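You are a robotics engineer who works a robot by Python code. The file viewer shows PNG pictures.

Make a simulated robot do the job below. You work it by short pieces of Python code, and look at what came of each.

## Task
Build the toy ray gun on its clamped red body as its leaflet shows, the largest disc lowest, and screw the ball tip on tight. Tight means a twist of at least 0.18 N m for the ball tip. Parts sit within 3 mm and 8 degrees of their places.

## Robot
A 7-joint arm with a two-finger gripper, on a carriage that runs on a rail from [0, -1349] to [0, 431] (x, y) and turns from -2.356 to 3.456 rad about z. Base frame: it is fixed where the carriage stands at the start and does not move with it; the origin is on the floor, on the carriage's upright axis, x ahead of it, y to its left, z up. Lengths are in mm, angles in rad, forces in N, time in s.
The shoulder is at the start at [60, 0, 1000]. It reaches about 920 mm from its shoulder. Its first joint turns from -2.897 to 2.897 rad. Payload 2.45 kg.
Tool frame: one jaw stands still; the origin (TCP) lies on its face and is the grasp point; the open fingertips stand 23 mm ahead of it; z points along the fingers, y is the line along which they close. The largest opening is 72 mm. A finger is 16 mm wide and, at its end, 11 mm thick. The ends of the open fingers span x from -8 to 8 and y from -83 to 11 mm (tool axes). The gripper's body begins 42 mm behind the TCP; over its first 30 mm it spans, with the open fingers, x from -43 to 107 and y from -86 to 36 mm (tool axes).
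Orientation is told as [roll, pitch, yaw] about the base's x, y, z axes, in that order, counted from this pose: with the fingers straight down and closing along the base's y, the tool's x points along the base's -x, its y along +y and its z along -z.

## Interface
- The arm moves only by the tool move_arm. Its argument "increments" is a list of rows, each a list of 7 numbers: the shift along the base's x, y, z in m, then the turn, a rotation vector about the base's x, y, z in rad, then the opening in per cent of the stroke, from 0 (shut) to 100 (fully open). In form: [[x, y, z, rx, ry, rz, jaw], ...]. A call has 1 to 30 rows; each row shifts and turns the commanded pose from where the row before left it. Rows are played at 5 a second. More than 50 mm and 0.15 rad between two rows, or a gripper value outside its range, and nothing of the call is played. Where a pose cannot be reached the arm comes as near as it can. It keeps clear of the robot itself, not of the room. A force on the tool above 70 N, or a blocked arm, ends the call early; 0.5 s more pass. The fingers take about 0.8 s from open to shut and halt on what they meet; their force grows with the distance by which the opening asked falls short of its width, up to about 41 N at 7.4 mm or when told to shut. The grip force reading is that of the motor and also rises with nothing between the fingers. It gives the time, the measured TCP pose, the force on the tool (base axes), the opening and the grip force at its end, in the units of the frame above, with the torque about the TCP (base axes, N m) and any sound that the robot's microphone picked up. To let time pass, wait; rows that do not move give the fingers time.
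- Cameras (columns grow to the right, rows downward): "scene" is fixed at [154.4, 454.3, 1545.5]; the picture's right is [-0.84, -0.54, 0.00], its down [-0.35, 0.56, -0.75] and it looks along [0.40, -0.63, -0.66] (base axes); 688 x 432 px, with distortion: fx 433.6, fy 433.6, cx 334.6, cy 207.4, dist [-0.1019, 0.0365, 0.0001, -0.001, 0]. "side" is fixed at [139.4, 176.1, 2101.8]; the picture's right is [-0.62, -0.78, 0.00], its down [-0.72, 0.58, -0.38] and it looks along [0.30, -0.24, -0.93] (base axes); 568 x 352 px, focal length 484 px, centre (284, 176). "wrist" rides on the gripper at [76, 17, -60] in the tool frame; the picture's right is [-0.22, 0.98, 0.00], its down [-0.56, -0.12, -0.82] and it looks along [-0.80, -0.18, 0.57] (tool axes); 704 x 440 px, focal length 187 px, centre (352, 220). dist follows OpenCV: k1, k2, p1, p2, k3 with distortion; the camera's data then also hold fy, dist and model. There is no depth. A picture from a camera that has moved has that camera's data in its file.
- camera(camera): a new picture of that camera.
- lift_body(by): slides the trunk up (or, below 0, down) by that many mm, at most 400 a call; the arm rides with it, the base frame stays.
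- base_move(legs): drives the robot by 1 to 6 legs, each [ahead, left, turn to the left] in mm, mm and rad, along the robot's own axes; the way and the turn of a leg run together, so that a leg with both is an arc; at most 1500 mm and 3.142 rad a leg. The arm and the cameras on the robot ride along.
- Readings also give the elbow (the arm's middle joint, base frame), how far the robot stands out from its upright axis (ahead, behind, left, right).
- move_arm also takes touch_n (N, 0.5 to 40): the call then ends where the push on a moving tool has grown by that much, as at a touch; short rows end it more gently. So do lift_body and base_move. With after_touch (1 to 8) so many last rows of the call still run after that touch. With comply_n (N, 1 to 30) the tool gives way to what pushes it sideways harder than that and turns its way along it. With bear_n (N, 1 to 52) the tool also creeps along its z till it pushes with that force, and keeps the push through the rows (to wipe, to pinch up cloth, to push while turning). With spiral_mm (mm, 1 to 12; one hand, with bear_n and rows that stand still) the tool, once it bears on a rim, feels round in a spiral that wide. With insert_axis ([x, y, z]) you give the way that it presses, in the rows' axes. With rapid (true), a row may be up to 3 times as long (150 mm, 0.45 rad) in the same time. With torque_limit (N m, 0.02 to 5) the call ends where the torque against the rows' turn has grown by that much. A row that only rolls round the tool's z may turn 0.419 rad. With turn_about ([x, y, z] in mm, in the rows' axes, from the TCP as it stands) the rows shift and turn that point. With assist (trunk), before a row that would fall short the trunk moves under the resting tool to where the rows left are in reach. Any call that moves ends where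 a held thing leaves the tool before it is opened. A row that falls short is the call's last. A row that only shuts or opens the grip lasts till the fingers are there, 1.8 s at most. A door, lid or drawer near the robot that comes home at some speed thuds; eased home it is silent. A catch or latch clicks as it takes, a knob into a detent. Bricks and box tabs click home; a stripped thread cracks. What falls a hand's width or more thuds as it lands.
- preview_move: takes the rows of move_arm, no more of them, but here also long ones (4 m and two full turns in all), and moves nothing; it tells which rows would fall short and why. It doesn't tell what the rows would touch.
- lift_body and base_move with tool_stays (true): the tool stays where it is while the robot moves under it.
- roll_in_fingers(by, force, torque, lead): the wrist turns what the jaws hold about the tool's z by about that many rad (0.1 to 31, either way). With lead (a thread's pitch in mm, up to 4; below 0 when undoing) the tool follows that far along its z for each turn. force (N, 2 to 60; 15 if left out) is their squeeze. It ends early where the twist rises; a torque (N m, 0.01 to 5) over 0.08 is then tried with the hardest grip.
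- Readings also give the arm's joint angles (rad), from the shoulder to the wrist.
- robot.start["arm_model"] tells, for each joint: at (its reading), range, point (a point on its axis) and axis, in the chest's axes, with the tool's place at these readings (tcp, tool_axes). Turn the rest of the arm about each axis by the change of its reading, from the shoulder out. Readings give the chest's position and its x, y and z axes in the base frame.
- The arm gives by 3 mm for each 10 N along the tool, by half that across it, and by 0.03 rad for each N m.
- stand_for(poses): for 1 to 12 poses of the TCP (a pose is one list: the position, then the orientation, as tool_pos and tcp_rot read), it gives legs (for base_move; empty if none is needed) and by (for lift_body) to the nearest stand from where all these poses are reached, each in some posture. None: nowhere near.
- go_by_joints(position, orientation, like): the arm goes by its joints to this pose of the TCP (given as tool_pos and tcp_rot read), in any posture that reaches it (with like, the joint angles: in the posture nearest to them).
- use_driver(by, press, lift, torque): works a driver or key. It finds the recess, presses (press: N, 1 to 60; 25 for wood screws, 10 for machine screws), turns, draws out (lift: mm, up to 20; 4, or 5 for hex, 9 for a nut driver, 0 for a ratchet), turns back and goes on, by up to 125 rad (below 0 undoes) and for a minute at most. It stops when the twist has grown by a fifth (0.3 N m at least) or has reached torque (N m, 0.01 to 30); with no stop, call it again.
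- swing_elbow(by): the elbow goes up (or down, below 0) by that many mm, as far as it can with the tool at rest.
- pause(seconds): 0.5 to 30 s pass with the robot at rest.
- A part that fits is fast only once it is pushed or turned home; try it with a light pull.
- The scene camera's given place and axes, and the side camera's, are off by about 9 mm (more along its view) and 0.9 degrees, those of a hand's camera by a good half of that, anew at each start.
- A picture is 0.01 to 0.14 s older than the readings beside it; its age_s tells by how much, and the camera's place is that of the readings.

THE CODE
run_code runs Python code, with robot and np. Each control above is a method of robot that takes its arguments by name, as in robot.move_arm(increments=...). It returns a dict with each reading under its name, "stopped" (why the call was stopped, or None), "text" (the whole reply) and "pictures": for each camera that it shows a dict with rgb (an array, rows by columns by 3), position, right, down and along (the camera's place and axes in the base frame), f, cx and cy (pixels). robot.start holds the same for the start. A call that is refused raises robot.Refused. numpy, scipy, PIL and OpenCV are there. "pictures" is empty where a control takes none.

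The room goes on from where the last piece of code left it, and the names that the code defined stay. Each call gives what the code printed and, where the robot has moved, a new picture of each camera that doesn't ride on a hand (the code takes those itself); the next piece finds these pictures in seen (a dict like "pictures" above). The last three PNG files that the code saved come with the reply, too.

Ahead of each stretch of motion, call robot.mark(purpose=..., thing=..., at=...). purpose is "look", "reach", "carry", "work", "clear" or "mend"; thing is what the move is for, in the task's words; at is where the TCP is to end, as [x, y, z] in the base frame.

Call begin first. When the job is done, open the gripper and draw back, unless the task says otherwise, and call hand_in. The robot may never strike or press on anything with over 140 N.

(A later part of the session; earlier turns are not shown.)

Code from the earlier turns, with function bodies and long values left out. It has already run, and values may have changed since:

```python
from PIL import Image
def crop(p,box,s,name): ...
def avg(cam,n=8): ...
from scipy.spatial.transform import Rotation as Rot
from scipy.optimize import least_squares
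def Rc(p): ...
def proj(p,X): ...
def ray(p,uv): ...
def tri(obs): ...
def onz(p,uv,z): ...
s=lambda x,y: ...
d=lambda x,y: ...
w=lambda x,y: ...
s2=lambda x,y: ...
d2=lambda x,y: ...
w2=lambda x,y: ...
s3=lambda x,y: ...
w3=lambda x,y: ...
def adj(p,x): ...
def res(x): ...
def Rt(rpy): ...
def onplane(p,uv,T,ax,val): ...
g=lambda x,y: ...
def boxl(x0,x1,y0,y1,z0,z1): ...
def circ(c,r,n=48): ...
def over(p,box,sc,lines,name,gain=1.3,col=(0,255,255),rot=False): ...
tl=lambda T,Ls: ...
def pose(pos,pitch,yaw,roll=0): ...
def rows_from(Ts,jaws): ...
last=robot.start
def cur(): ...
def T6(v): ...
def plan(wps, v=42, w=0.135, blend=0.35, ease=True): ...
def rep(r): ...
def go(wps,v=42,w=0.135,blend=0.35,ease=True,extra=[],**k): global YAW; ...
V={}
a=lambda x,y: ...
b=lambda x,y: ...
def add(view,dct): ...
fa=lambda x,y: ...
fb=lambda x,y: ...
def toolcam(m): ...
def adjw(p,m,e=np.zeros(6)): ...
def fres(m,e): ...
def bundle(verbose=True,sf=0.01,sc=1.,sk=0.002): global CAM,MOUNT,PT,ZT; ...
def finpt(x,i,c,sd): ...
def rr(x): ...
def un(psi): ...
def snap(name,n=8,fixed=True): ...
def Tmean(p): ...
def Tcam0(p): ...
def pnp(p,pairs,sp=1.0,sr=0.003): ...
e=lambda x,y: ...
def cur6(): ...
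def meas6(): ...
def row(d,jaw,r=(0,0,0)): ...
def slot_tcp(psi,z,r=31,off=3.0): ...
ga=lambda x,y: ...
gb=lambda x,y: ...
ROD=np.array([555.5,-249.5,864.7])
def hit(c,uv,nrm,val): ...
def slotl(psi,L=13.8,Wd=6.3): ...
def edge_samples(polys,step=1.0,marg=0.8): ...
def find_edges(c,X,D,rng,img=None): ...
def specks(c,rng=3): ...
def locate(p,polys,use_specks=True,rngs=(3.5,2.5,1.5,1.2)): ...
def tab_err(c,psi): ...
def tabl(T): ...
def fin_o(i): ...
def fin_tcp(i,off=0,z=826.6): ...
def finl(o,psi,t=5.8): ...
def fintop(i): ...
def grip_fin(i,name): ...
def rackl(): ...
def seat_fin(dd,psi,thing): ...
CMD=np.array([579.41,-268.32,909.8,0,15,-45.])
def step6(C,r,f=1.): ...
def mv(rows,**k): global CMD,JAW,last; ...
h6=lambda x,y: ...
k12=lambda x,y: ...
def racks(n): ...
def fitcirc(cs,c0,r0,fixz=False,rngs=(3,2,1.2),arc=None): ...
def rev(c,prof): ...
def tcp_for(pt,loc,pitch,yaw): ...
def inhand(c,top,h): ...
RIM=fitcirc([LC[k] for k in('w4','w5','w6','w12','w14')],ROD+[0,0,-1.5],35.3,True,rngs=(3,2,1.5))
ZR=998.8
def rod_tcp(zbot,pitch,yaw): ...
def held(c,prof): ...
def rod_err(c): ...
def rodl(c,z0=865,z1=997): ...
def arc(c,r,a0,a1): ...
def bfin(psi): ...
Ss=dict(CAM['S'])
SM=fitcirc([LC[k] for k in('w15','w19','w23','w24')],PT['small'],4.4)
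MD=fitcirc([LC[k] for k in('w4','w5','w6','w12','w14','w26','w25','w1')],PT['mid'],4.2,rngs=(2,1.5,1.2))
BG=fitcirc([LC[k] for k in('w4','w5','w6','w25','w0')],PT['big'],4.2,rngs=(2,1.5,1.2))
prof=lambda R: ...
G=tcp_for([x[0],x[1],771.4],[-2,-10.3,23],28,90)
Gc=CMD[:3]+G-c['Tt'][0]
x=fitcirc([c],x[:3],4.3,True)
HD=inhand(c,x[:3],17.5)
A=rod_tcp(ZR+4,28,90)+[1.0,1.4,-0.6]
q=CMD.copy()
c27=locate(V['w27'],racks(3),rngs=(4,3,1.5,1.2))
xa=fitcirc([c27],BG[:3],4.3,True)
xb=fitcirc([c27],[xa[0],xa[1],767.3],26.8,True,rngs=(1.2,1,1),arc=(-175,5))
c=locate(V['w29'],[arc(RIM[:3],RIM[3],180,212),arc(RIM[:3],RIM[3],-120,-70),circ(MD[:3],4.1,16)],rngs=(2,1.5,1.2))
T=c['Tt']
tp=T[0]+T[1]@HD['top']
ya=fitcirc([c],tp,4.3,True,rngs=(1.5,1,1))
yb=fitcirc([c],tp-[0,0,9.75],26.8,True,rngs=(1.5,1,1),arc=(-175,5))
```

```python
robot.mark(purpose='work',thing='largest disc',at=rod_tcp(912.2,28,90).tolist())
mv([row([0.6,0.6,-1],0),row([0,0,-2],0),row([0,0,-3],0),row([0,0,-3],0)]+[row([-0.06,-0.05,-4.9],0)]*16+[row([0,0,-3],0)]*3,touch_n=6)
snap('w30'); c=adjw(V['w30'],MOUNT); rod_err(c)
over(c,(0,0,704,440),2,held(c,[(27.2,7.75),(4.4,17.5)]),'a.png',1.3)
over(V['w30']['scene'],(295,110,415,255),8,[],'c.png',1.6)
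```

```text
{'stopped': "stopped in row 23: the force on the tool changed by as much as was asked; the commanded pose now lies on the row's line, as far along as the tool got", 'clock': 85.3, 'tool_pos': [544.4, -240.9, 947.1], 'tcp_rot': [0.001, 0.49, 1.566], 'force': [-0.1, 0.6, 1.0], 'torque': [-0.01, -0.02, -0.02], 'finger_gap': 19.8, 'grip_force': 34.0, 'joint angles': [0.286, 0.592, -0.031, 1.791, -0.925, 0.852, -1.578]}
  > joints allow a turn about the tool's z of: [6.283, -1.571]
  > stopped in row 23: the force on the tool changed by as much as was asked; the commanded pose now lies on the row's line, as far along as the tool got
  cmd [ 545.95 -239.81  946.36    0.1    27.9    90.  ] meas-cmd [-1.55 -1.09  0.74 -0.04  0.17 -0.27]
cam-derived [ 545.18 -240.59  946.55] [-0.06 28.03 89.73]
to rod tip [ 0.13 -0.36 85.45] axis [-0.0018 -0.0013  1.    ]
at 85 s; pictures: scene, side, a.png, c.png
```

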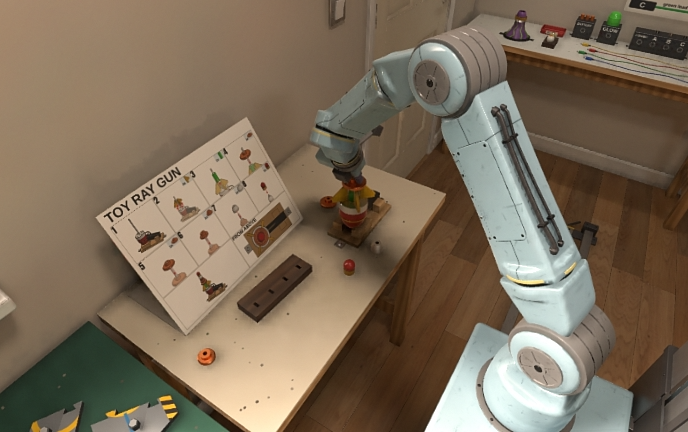

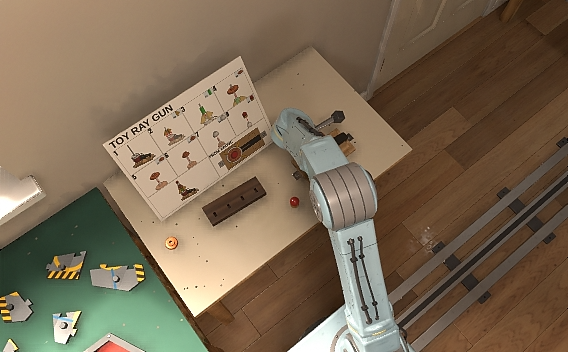

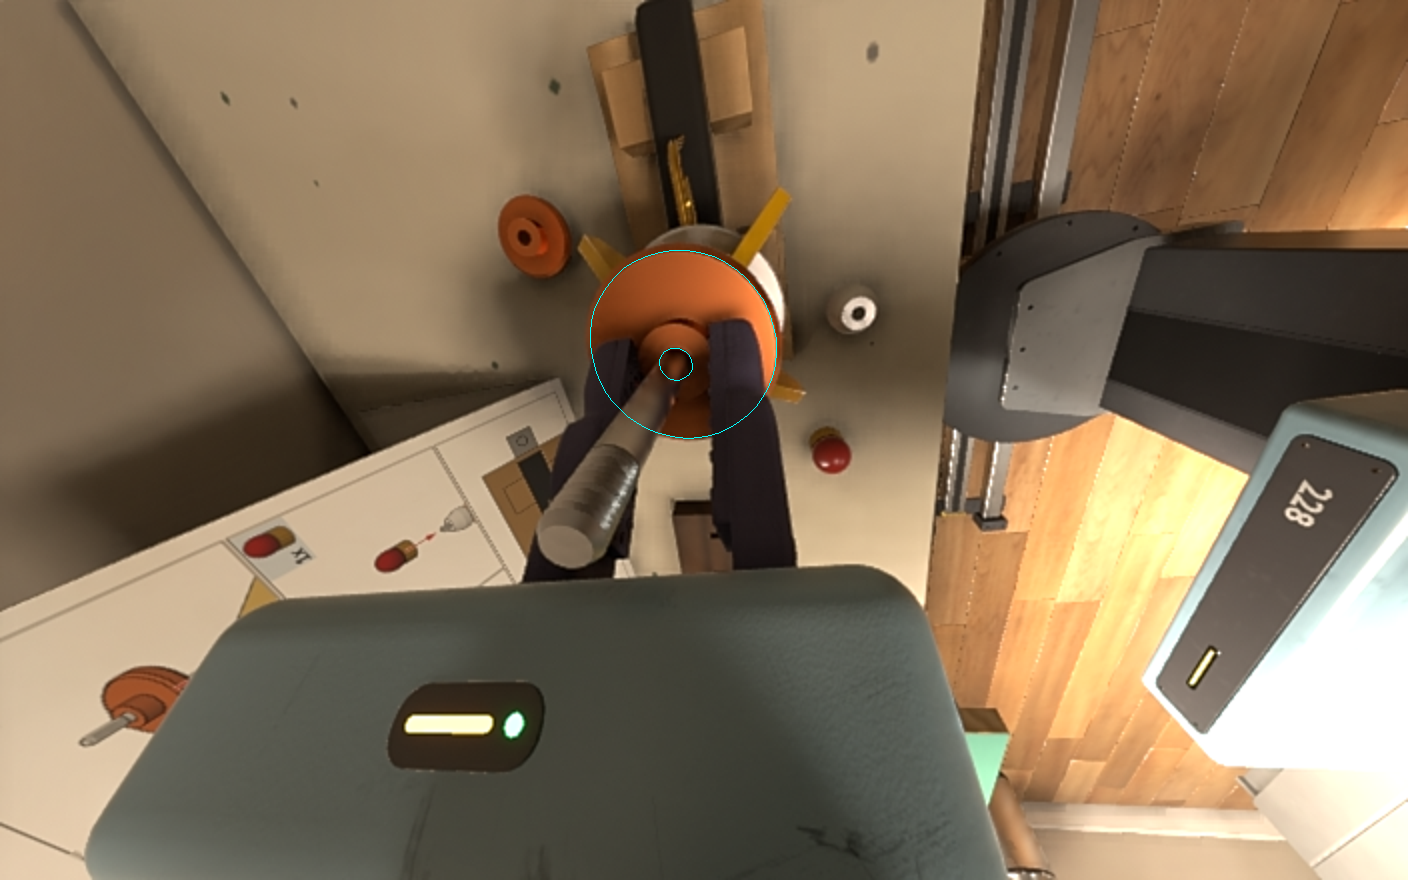

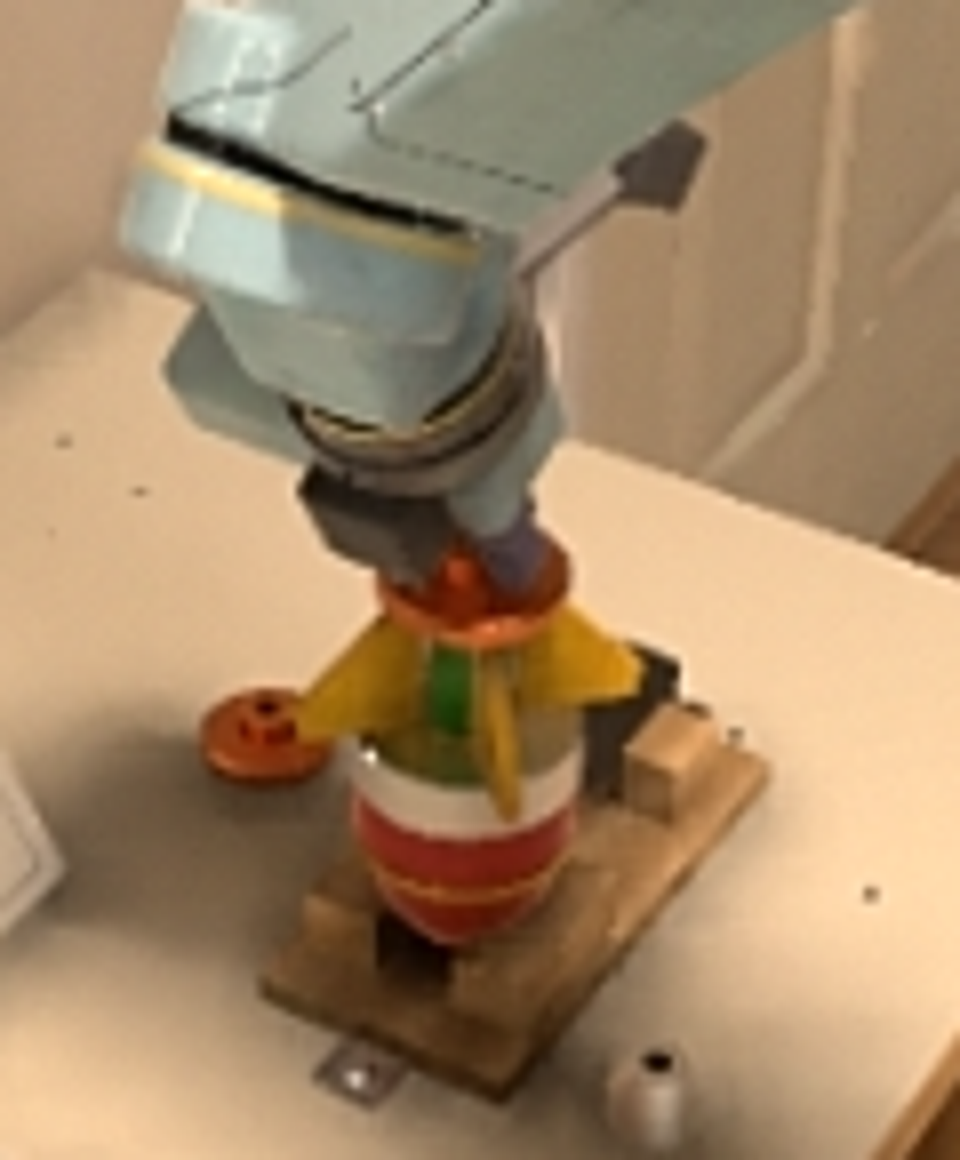

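```python
AM=robot.start['arm_model']; CH=np.array(last['chest position']); print(CH)
def fk(q):
    R=np.eye(3); t=np.zeros(3); pts=[]; axs=[]
    for i in range(7):
        p_=np.array(AM['point'][i]); a_=np.array(AM['axis'][i]); pts.append(R@p_+t+CH); axs.append(R@a_)
        Ri=Rot.from_rotvec(a_*(q[i]-AM['at'][i])).as_matrix(); t=t+R@(p_-Ri@p_); R=R@Ri
    return np.array(pts),np.array(axs),(R@np.array(AM['tcp'])+t+CH,R@np.array(AM['tool_axes']).T)
def ik(T,q0,q3=None):
    def f(q):
        _,_,U=fk(q); return np.r_[U[0]-T[0],300*Rot.from_matrix(U[1]@T[1].T).as_rotvec(),(q-q0)*1.0,0 if q3 is None else (q[2]-q3)*300]
    return least_squares(f,q0).x
ims=[]
for k in('w1','w17','w21','w30'):
    pts,axs,U=fk(V[k]['q']); Ss['rgb']=V[k]['scene']['rgb']; L=[np.r_[pts[3:],[U[0]]]]
    for f_ in(0,60,120,180):
        cc=pts[5]-axs[4]*f_; L.append(circ((0,0,0),50)@Rc(Ss).T+cc)
    uv=proj(Ss,pts[5])[0].astype(int); ims.append(over(Ss,(uv[0]-50,uv[1]-85,uv[0]+110,uv[1]+65),4.5,L,None,1.2))
im=Image.new('RGB',(1440,1350)); [im.paste(q,(720*(i%2),675*(i//2))) for i,q in enumerate(ims)]; im.save('a.png')
def segd(P_,A_,B_):
    t=np.clip((P_-A_)@(B_-A_)/((B_-A_)@(B_-A_)),0,1); return np.linalg.norm(A_+t*(B_-A_)-P_)
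tip=np.array([ROD[0],ROD[1],ZR])
for th,ps in[(0,90),(15,90),(28,90),(-15,90),(-25,90),(15,0),(28,0),(28,-45),(28,-90),(28,45)]:
    T=pose(tcp_for([665.5,-304.2,770],[0,-10.3,23],th,ps),th,ps); o=[]
    for q3 in(-.25,0,.25):
        q=ik(T,np.array(last['joint angles']),q3); pts,axs,U=fk(q); o.append(round(segd(tip,pts[4],pts[5])))
    print(th,ps,o,pts[5].round(),q.round(2))
```

```text
[ -0.3  -0.1 999.8]
0 90 [47, 48, 49] [ 655. -304.  975.] [ 0.58  1.15  0.25  1.07 -0.58  1.12 -2.19]
15 90 [61, 53, 44] [ 655. -251.  968.] [ 0.52  1.11  0.25  1.2  -0.9   0.98 -1.82]
28 90 [87, 76, 62] [ 655. -208.  951.] [ 0.47  1.1   0.25  1.28 -1.25  0.99 -1.5 ]
-15 90 [50, 61, 70] [ 655. -357.  968.] [ 0.63  1.24  0.25  0.87 -0.41  1.39 -2.49]
-25 90 [56, 70, 83] [ 655. -391.  955.] [ 0.66  1.34  0.25  0.69 -0.36  1.63 -2.67]
15 0 [48, 40, 32] [ 718. -294.  968.] [ 0.48  1.37  0.25  0.58 -0.89  1.76 -0.86]
28 0 [46, 41, 36] [ 736. -283.  955.] [ 0.42  1.54  0.25  0.21 -1.26  2.28 -1.2 ]
28 -45 [14, 18, 23] [ 705. -347.  957.] [ 0.52  1.54  0.25  0.21 -0.92  2.27 -0.49]
28 -90 [57, 62, 68] [ 674. -399.  951.] [ 0.6   1.54  0.25  0.22 -0.51  2.02  0.33]
28 45 [95, 81, 66] [ 726. -229.  951.] [ 0.41  1.31  0.25  0.77 -1.19  1.66 -1.36]
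at 85 s; pictures: a.png
```

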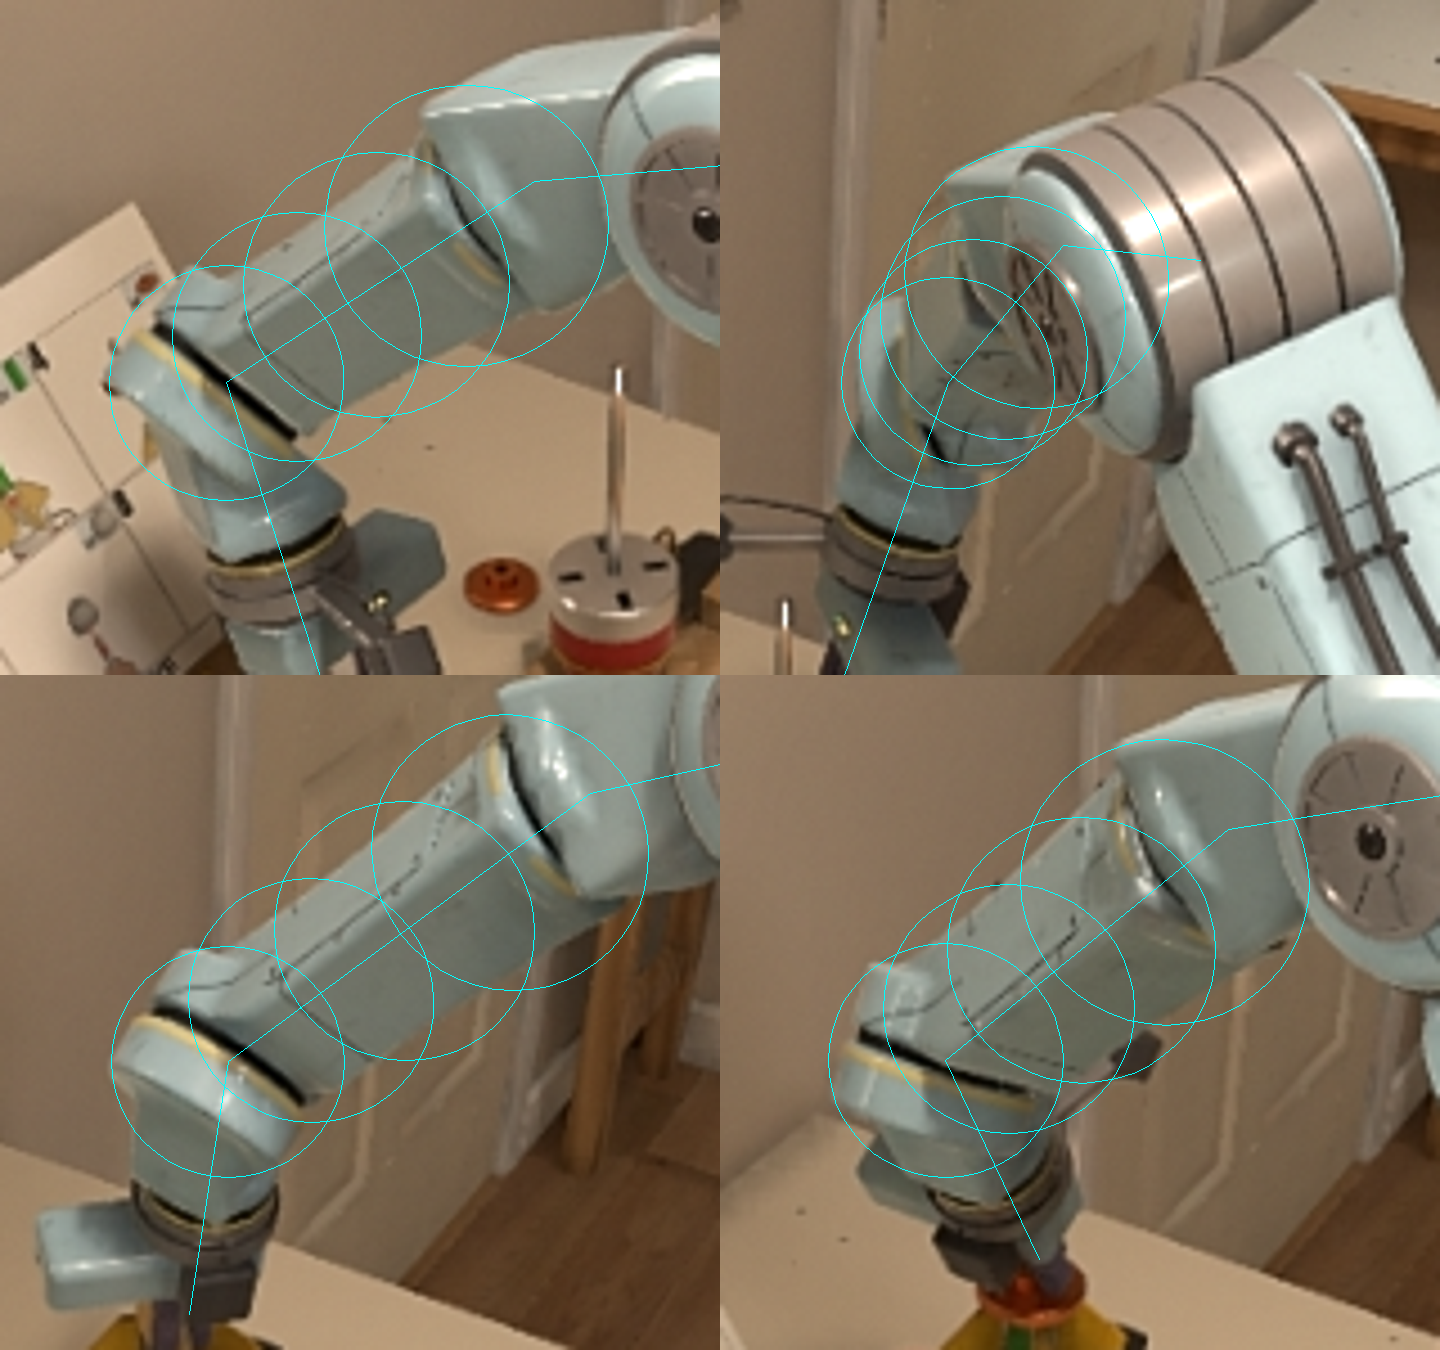

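```python
def fore(q=None):
    pts,axs,U=fk(last['joint angles'] if q is None else q); return segd(tip,pts[4],pts[5])
q=CMD.copy()
robot.mark(purpose='clear',thing='largest disc',at=(q[:3]+[0,35,30]).tolist())
mv([row([0,0,0],42),row([-2,0,3],44)])
G=tcp_for([665.6,-304.3,771.4],[-2,-10.3,23],28,80); print(G)
wps=[[*(q[:3]+[-3,8,18]),0,28,90,44],[*(q[:3]+[0,42,30]),0,28,90,44],[620,-205,972,0,28,85,44],[*(G+[-3,3,95]),0,28,80,44],[*(G+[-2,1,35]),0,28,80,44]]
rows,Q=plan(wps,v=28); qq=np.array(last['joint angles']); o=[]
for v_ in Q: qq=ik(T6(v_),qq); o.append(round(fore(qq)))
print(o); print(Q[:,:3].round().tolist())
robot.mark(purpose='reach',thing='middle disc',at=G.tolist())
go(wps,v=28,extra=[row([0,0,-3],44)])
print('forearm',fore(),fore(ik(pose(G,28,80),np.array(last['joint angles']))))
c=snap('w31')
x=fitcirc([c],[MD[0],MD[1],777.05],4.3,True)
over(c,(0,0,704,440),2,rev(x,prof(24)),'a.png',1.3)
```

```text
{'stopped': None, 'clock': 86.7, 'tool_pos': [543.1, -240.4, 949.8], 'tcp_rot': [0.001, 0.49, 1.566], 'force': [0.2, 0.7, -0.4], 'torque': [0.0, -0.02, 0.01], 'finger_gap': 32.9, 'grip_force': 0.1, 'joint angles': [0.29, 0.583, -0.031, 1.796, -0.925, 0.852, -1.581]}
  > joints allow a turn about the tool's z of: [6.283, -1.571]
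  cmd [ 543.95 -239.81  949.36    0.1    27.9    90.  ] meas-cmd [-0.85 -0.59  0.44 -0.04  0.17 -0.27]
[ 657.02486193 -293.61668864  792.64673776]
[146, 160, 185, 192, 194, 193, 175, 157, 142, 127, 111, 99, 93]
[[544.0, -240.0, 949.0], [543.0, -232.0, 960.0], [546.0, -208.0, 973.0], [569.0, -200.0, 975.0], [596.0, -203.0, 973.0], [620.0, -210.0, 967.0], [629.0, -228.0, 949.0], [637.0, -247.0, 931.0], [644.0, -265.0, 913.0], [651.0, -284.0, 894.0], [654.0, -291.0, 868.0], [655.0, -292.0, 841.0], [655.0, -293.0, 828.0]]
{'stopped': None, 'clock': 89.6, 'tool_pos': [652.1, -294.4, 823.7], 'tcp_rot': [0.005, 0.492, 1.402], 'force': [0.2, 0.6, 0.0], 'torque': [0.0, -0.02, 0.05], 'finger_gap': 32.9, 'grip_force': 0.0, 'joint angles': [0.309, 1.056, -0.045, 1.225, -0.867, 1.023, -1.613]}
  > joints allow a turn about the tool's z of: [5.934, -1.396]
  cmd [ 655.02 -292.62  824.65    0.     28.     80.  ] meas-cmd [-2.92 -1.78 -0.95  0.29  0.19  0.33]
forearm 90.77350616807087 84.1897106996302
cam-derived [ 652.56 -293.8   823.18] [ 0.19 28.06 80.25]
circle [ 665.8  -303.69  777.05    4.32] med 0.09 61
at 90 s; pictures: scene, side, a.png
```

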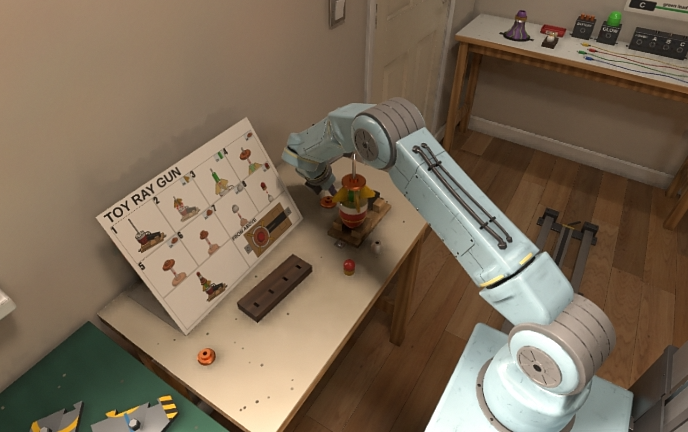

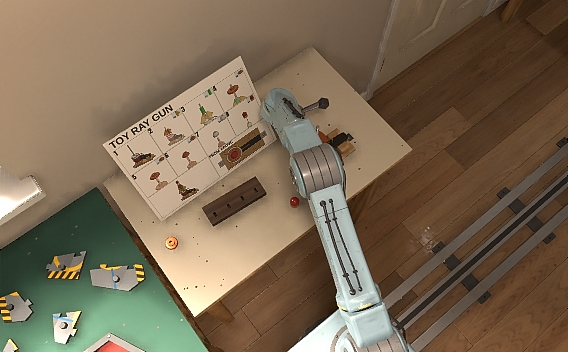

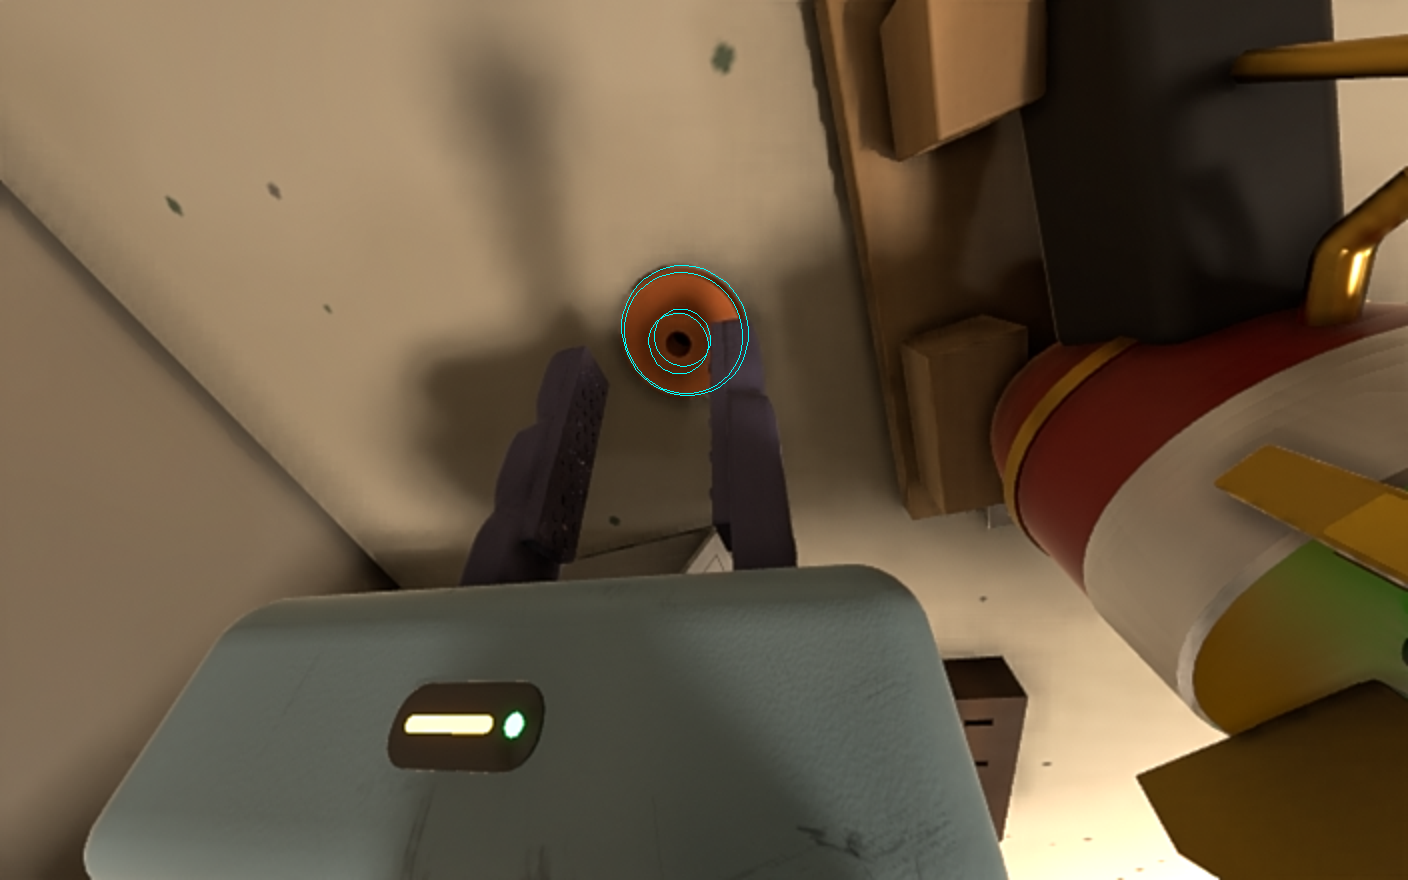

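```python
G=tcp_for([x[0],x[1],771.6],[-2,-10.3,23],28,80); Gc=CMD[:3]+G-c['Tt'][0]+[-0.8,0,0]; print(G,Gc)
go([[*(Gc+[-2.5,0,2]),-0.1,28,79.8,44],[*Gc,-0.1,28,79.8,38]],v=14)
c31=c; c=snap('w32'); xx=fitcirc([c],x[:3],4.3,True); T=c['Tt']; print(T[1].T@(xx[:3]-T[0]),fore())
fitcirc([c],[xx[0],xx[1],759.55],4.4,True,rngs=(1,1),arc=(10,80))
for cc in(c31,c): fitcirc([cc],[xx[0],xx[1],767.3],21,True,rngs=(2,1.5,1),arc=(-175,5))
over(c,(270,100,420,240),7,rev(xx,[(21,767.3),(4.3,777),(10.5,777),(4.4,759.5)]),'a.png',1.6)
```

```text
[ 657.22540157 -293.01091556  792.84673776] [ 658.89394392 -291.82380836  794.31265787]
{'stopped': None, 'clock': 90.9, 'tool_pos': [656.0, -292.5, 793.0], 'tcp_rot': [0.003, 0.491, 1.396], 'force': [0.2, 0.4, 0.3], 'torque': [0.02, -0.03, -0.01], 'finger_gap': 26.9, 'grip_force': 0.0, 'joint angles': [0.304, 1.115, -0.051, 1.196, -0.866, 0.995, -1.578]}
  > joints allow a turn about the tool's z of: [5.76, -1.571]
  cmd [ 658.89 -291.82  794.31   -0.1    28.     79.8 ] meas-cmd [-2.89 -0.68 -1.31  0.27  0.13  0.18]
cam-derived [ 656.77 -292.43  793.31] [ 0.11 28.07 79.9 ]
circle [ 666.37 -302.33  777.05    4.43] med 0.09 61
[ -0.53706031 -11.21878637  18.11992847] 84.64827360017154
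circle [ 667.47 -301.55  759.55    3.32] med 0.04 51
circle [ 665.21 -304.27  767.3    22.76] med 0.19 30
circle [ 666.58 -302.23  767.3    21.75] med 0.11 38
at 91 s; pictures: scene, side, a.png
```

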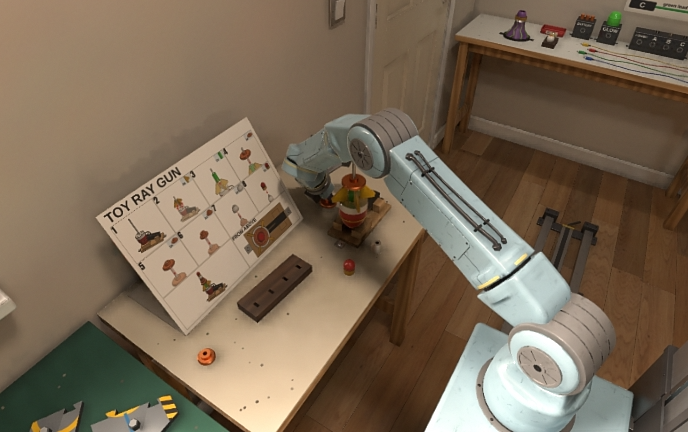

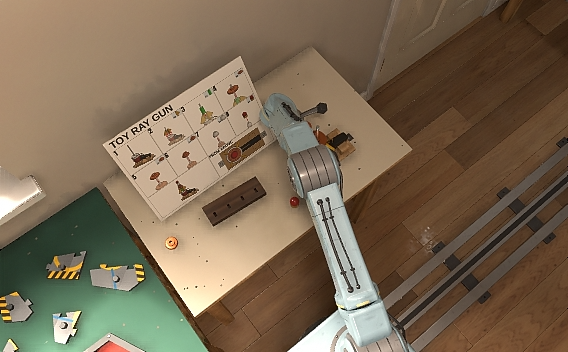

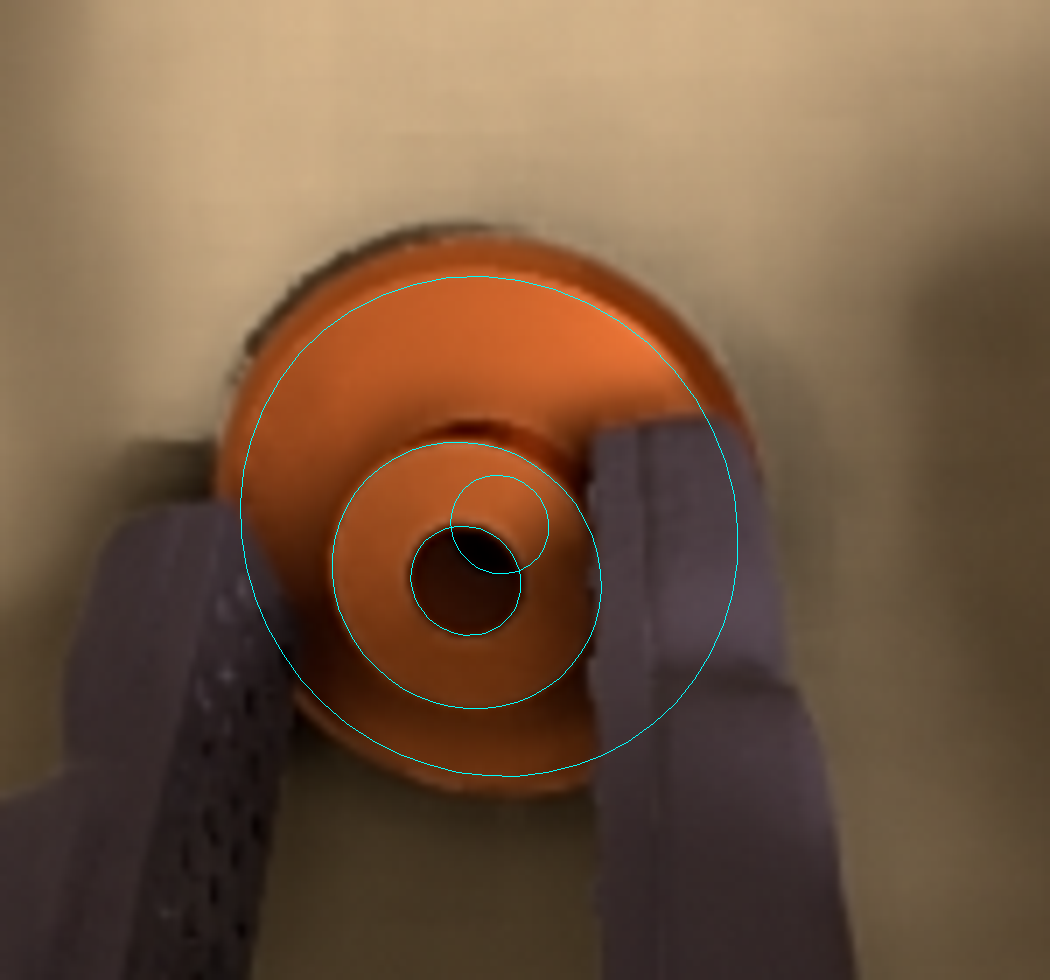

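```python
mv([row([0.8,0.2,-0.3],32),row([0,0,0],0)])
c=snap('w33'); xx=fitcirc([c],[xx[0],xx[1],c['Tt'][0][2]-15.9],4.4,True); HD=inhand(c,xx[:3],17.5); print(HD)
assert 18.5<last['finger_gap']<21.5
A=rod_tcp(ZR+4,28,90)+[1.5,1.9,-0.5]
robot.mark(purpose='carry',thing='middle disc',at=rod_tcp(930.3,28,90).tolist())
q=CMD.copy()
go([[q[0],q[1],900,0,28,80,0],[640,-280,1030,0,28,85,0],[*(A+[30,-12,22]),0,28,90,0],[*(A+[0,0,18]),0,28,90,0],[*(A+[0,0,4]),0.1,27.9,90,0]],v=34,extra=[row([0,0,-3],0),row([0,0,-1],0)])
snap('w34'); c=locate(V['w34'],[arc(RIM[:3],RIM[3],165,212),arc(RIM[:3],RIM[3],-120,-62)],rngs=(2,1.5,1.2)); dd=rod_err(c)
T=c['Tt']; tp=T[0]+T[1]@HD['top']; ya=fitcirc([c],tp,4.3,True,rngs=(1.5,1,1)); yb=fitcirc([c],tp-[0,0,9.75],21.7,True,rngs=(1.5,1,1),arc=(-175,5))
over(c,(250,70,450,240),6,held(c,[(4.4,0),(4.4,17.5),(21.7,7.75)])+rodl(c)+[circ(tip,3)],'a.png',1.3)
Ss['rgb']=V['w34']['scene']['rgb']
over(Ss,(325,125,385,185),12,held(c,[(24.5,3.5)])+rodl(Ss),'b.png',1.5)
```

```text
{'stopped': None, 'clock': 91.6, 'tool_pos': [657.5, -292.3, 794.3], 'tcp_rot': [0.003, 0.491, 1.395], 'force': [-0.5, -0.5, 0.5], 'torque': [-0.03, 0.01, 0.01], 'finger_gap': 19.0, 'grip_force': 40.9, 'joint angles': [0.304, 1.117, -0.051, 1.19, -0.866, 0.998, -1.58]}
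  > joints allow a turn about the tool's z of: [5.76, -1.571]
  cmd [ 659.69 -291.62  794.01   -0.1    28.     79.8 ] meas-cmd [-2.19 -0.68  0.29  0.27  0.13  0.13]
cam-derived [ 658.27 -292.24  794.11] [ 0.17 28.12 79.92]
circle [ 666.57 -302.11  778.21    4.42] med 0.1 61
{'top': array([-0.20753304, -9.94714677, 17.88861084]), 'up': array([ 0.47138951,  0.00259613, -0.88192131]), 'bot': array([-8.45684943, -9.99257898, 33.32223372]), 'h': 17.5}
{'stopped': None, 'clock': 94.6, 'tool_pos': [545.3, -240.8, 1035.7], 'tcp_rot': [0.004, 0.491, 1.572], 'force': [0.2, 0.0, 0.0], 'torque': [0.02, -0.02, 0.0], 'finger_gap': 19.0, 'grip_force': 40.5, 'joint angles': [0.297, 0.471, -0.019, 1.689, -0.88, 1.068, -1.819]}
  > joints allow a turn about the tool's z of: [6.283, -1.222]
  cmd [ 547.01 -239.42 1035.69    0.1    27.9    90.  ] meas-cmd [-1.71 -1.38  0.01  0.13  0.23  0.07]
cam-derived [ 545.22 -241.11 1035.13] [ 0.14 28.12 90.04]
locate [-1.1552 -0.1096 -0.5099 -0.0006  0.0003  0.0004] n (np.int64(33), 34) ['k3', 'k7'] rms 0.19 tool [ 544.06 -241.22 1034.62] [ 0.16 28.15 90.07] tool-cmd [-2.94 -1.8  -1.07]
to rod tip [ 1.53 -0.01 -2.42] axis [-0.0001  0.0005  1.    ]
circle [ 553.91 -249.61 1018.72    4.5 ] med 0.15 34
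circle [ 554.   -249.23 1008.97   21.76] med 0.09 39
at 95 s; pictures: scene, side, a.png, b.png
```

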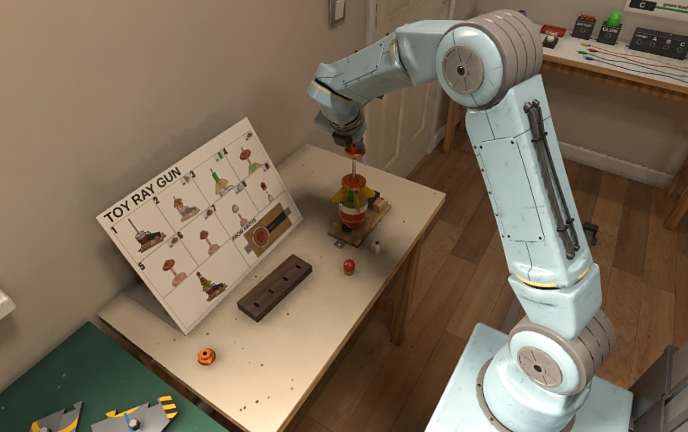

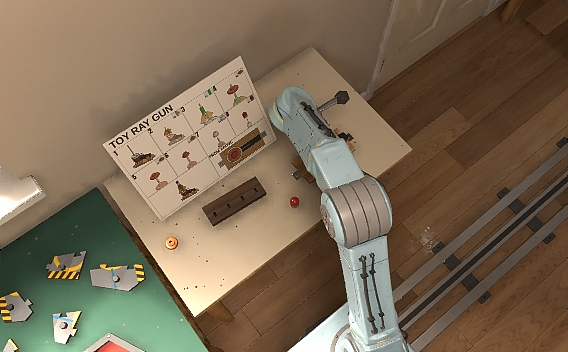

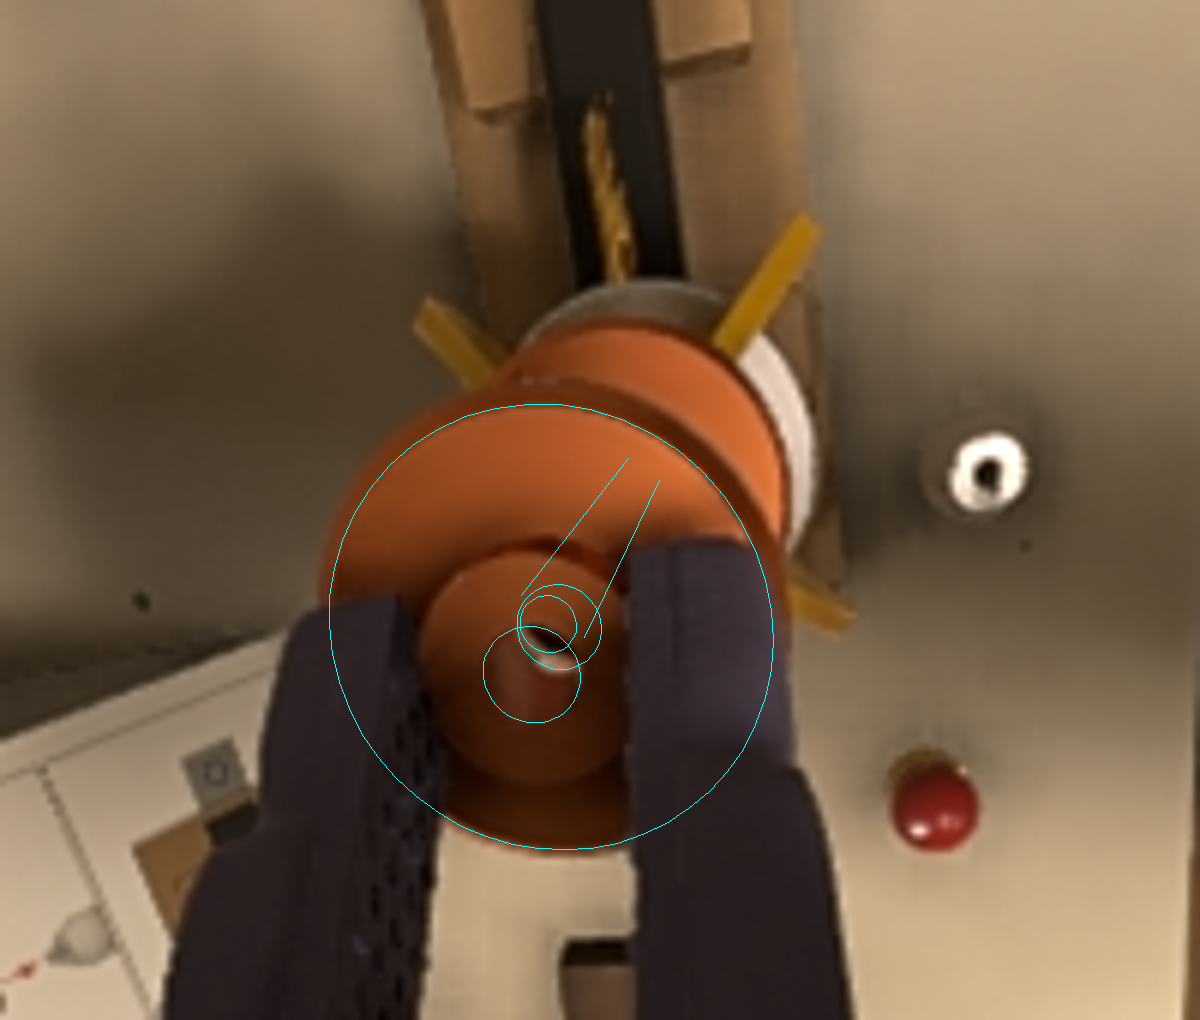

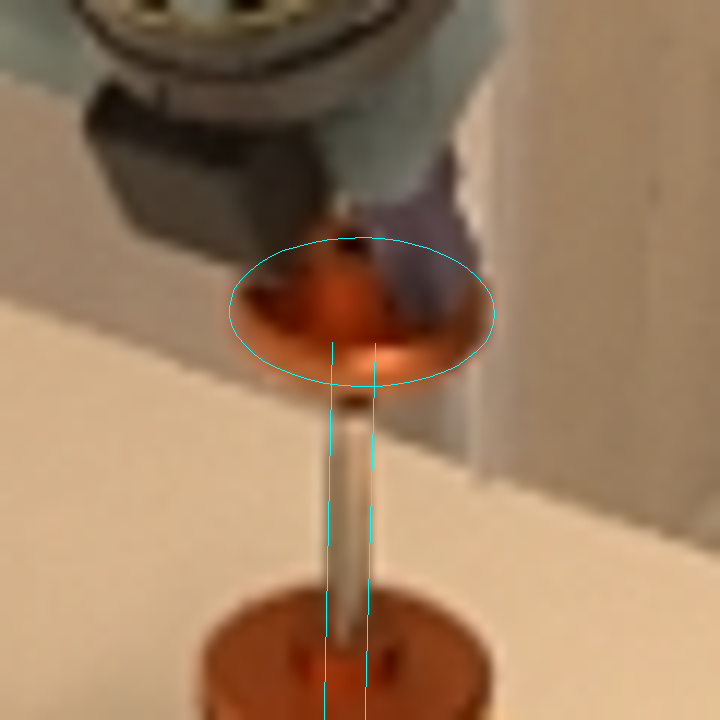

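```python
robot.mark(purpose='work',thing='middle disc',at=rod_tcp(930.3,28,90).tolist())
mv([row([1.1,0,-0.5],0),row([0,0,-1.5],0),row([0,0,-3],0),row([0,0,-3],0)]+[row([-0.09,-0.04,-5],0)]*12+[row([0,0,-3],0)]*3,touch_n=6)
snap('w35'); c=adjw(V['w35'],MOUNT); rod_err(c)
over(c,(150,40,550,340),3,held(c,[(21.7,7.75),(4.4,17.5)]),'a.png',1.3)
over(V['w35']['scene'],(295,110,415,255),7,[],'c.png',1.6)
```

```text
{'stopped': "stopped in row 19: the force on the tool changed by as much as was asked; the commanded pose now lies on the row's line, as far along as the tool got", 'clock': 99.0, 'tool_pos': [546.0, -239.5, 964.6], 'tcp_rot': [0.002, 0.491, 1.572], 'force': [-0.9, 0.4, -0.3], 'torque': [0.01, 0.02, 0.04], 'finger_gap': 19.0, 'grip_force': 40.7, 'joint angles': [0.279, 0.565, -0.04, 1.772, -0.902, 0.892, -1.635]}
  > joints allow a turn about the tool's z of: [6.283, -1.396]
  > stopped in row 19: the force on the tool changed by as much as was asked; the commanded pose now lies on the row's line, as far along as the tool got
  cmd [ 547.03 -239.9   963.79    0.1    27.9    90.  ] meas-cmd [-1.03  0.4   0.81  0.01  0.23  0.07]
cam-derived [ 546.2  -239.73  963.94] [ 0.11 28.09 90.02]
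to rod tip [-0.63 -1.54 68.25] axis [-0.0009 -0.0007  1.    ]
at 99 s; pictures: scene, side, a.png, c.png
```

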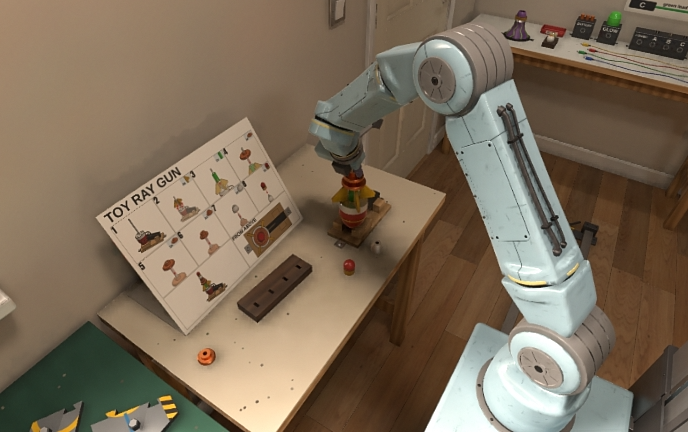

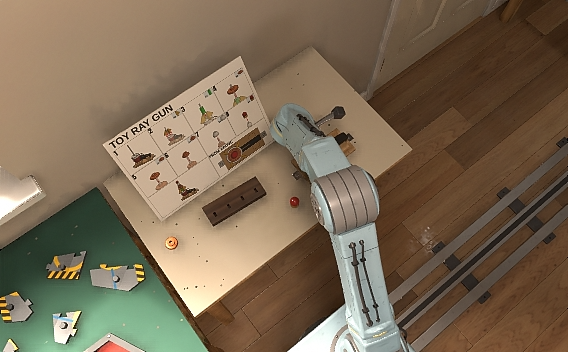

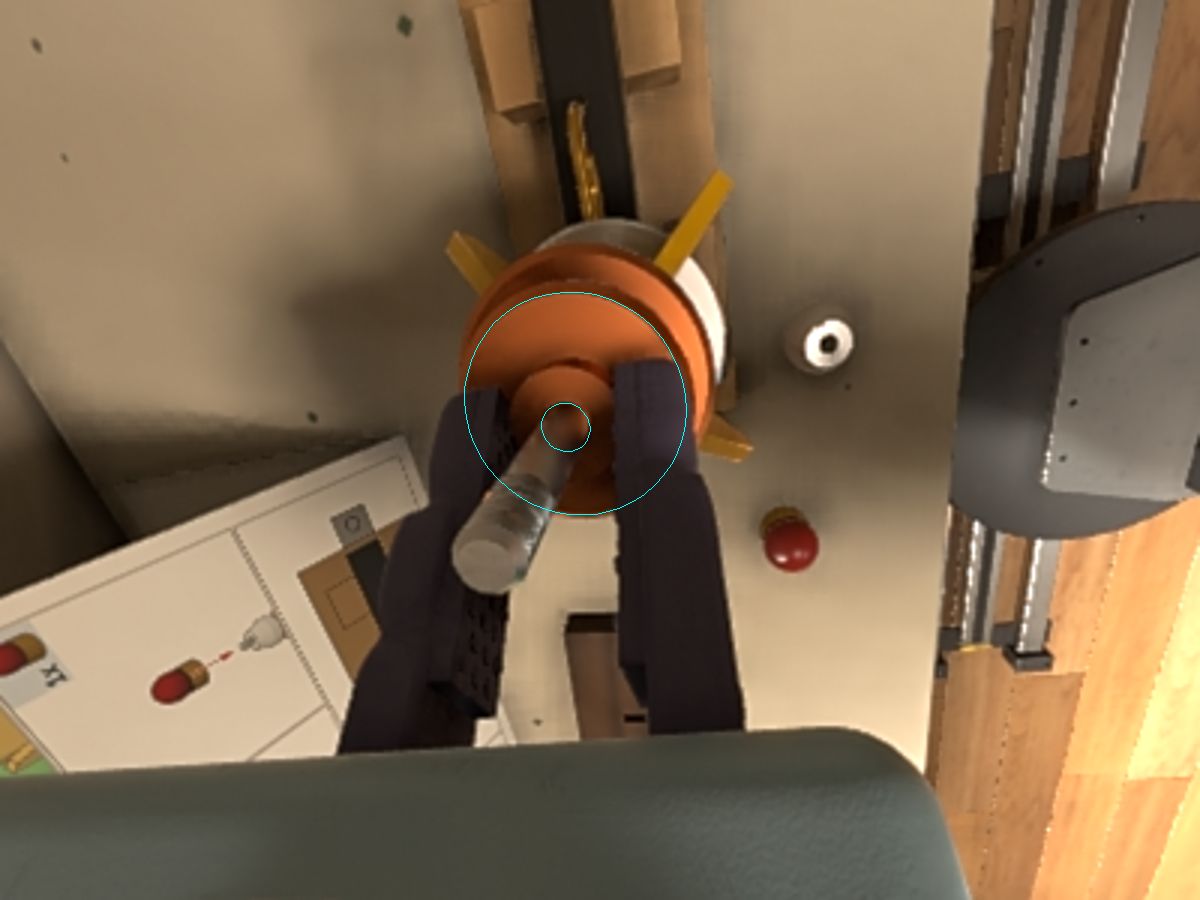

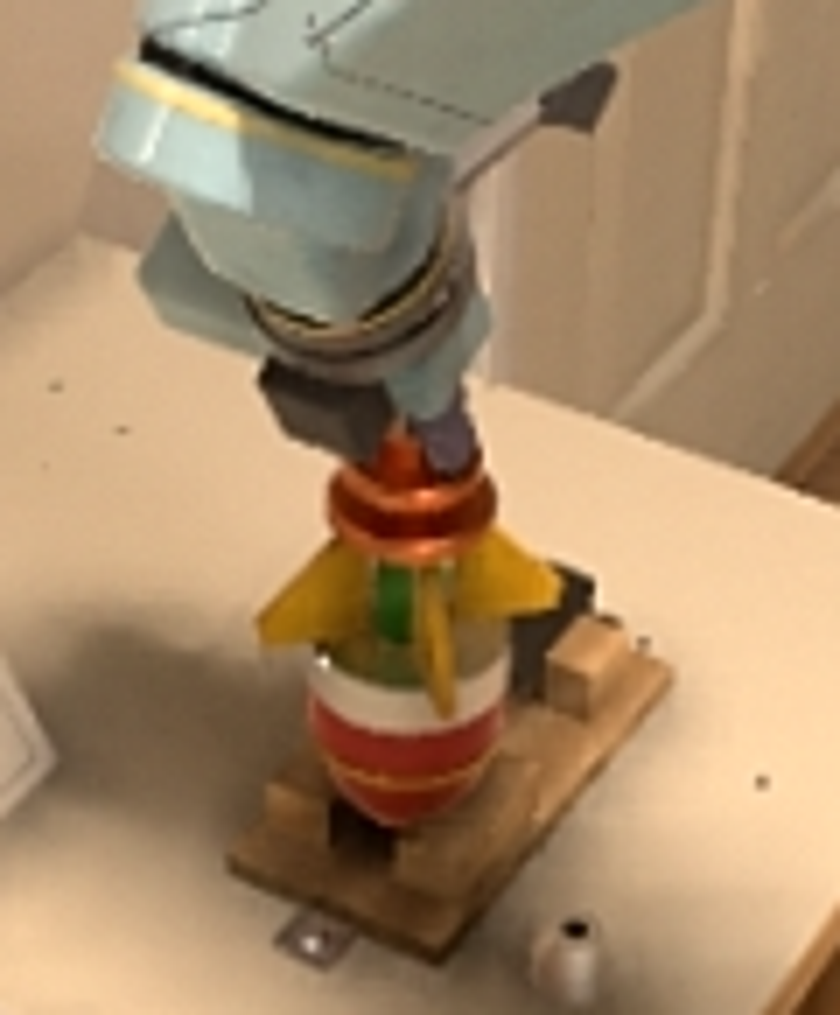

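```python
q=CMD.copy()
robot.mark(purpose='clear',thing='middle disc',at=(q[:3]+[0,45,25]).tolist())
mv([row([0,0,0],42),row([-2,0,3],44)])
G=tcp_for([611.85,220.27,769.0],[0,-10.2,23],0,0); print(G)
robot.mark(purpose='reach',thing='smallest disc',at=G.tolist())
go([[*(q[:3]+[-3,10,18]),0,28,90,44],[*(q[:3]+[-2,60,25]),0,27,87,44],[*(G+[-3,-10,80]),0,0,2,44],[*(G+[0,3,27]),0,0,0,44]],v=40,extra=[row([0,0,-3],44)])
c=snap('w36')
x=fitcirc([c],[SM[0],SM[1],777.0],4.3,True); x2=fitcirc([c],x[:3],10.4,True)
over(c,(0,0,704,440),2,rev(x,prof(18.5))+racks(4),'a.png',1.3)
over(V['w36']['scene'],(315,140,405,255),9,[],'c.png',1.6)
```

```text
{'stopped': None, 'clock': 100.4, 'tool_pos': [543.9, -239.9, 966.6], 'tcp_rot': [0.002, 0.491, 1.572], 'force': [0.8, 0.1, -0.3], 'torque': [-0.01, 0.0, 0.02], 'finger_gap': 30.5, 'grip_force': 0.1, 'joint angles': [0.281, 0.559, -0.04, 1.775, -0.902, 0.894, -1.641]}
  > joints allow a turn about the tool's z of: [6.283, -1.396]
  cmd [ 545.03 -239.9   966.79    0.1    27.9    90.  ] meas-cmd [-1.13  0.   -0.19  0.01  0.23  0.07]
[611.85 230.47 792.  ]
{'stopped': None, 'clock': 104.2, 'tool_pos': [609.7, 233.2, 816.5], 'tcp_rot': [0.002, 0.005, 0.003], 'force': [-0.3, -0.7, 0.2], 'torque': [0.0, 0.0, -0.03], 'finger_gap': 30.5, 'grip_force': 0.0, 'joint angles': [-0.436, 0.935, -0.061, 1.457, -0.154, 0.878, 0.11]}
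  > joints allow a turn about the tool's z of: [4.538, -3.665]
  cmd [611.85 233.47 816.     0.     0.    -0.  ] meas-cmd [-2.15 -0.27  0.5   0.11  0.29  0.17]
cam-derived [609.86 233.17 816.93] [0.15 0.25 0.14]
circle [611.28 219.22 777.     4.26] med 0.09 61
circle [611.3  219.2  777.    10.57] med 0.08 52
at 104 s; pictures: scene, side, a.png, c.png
```

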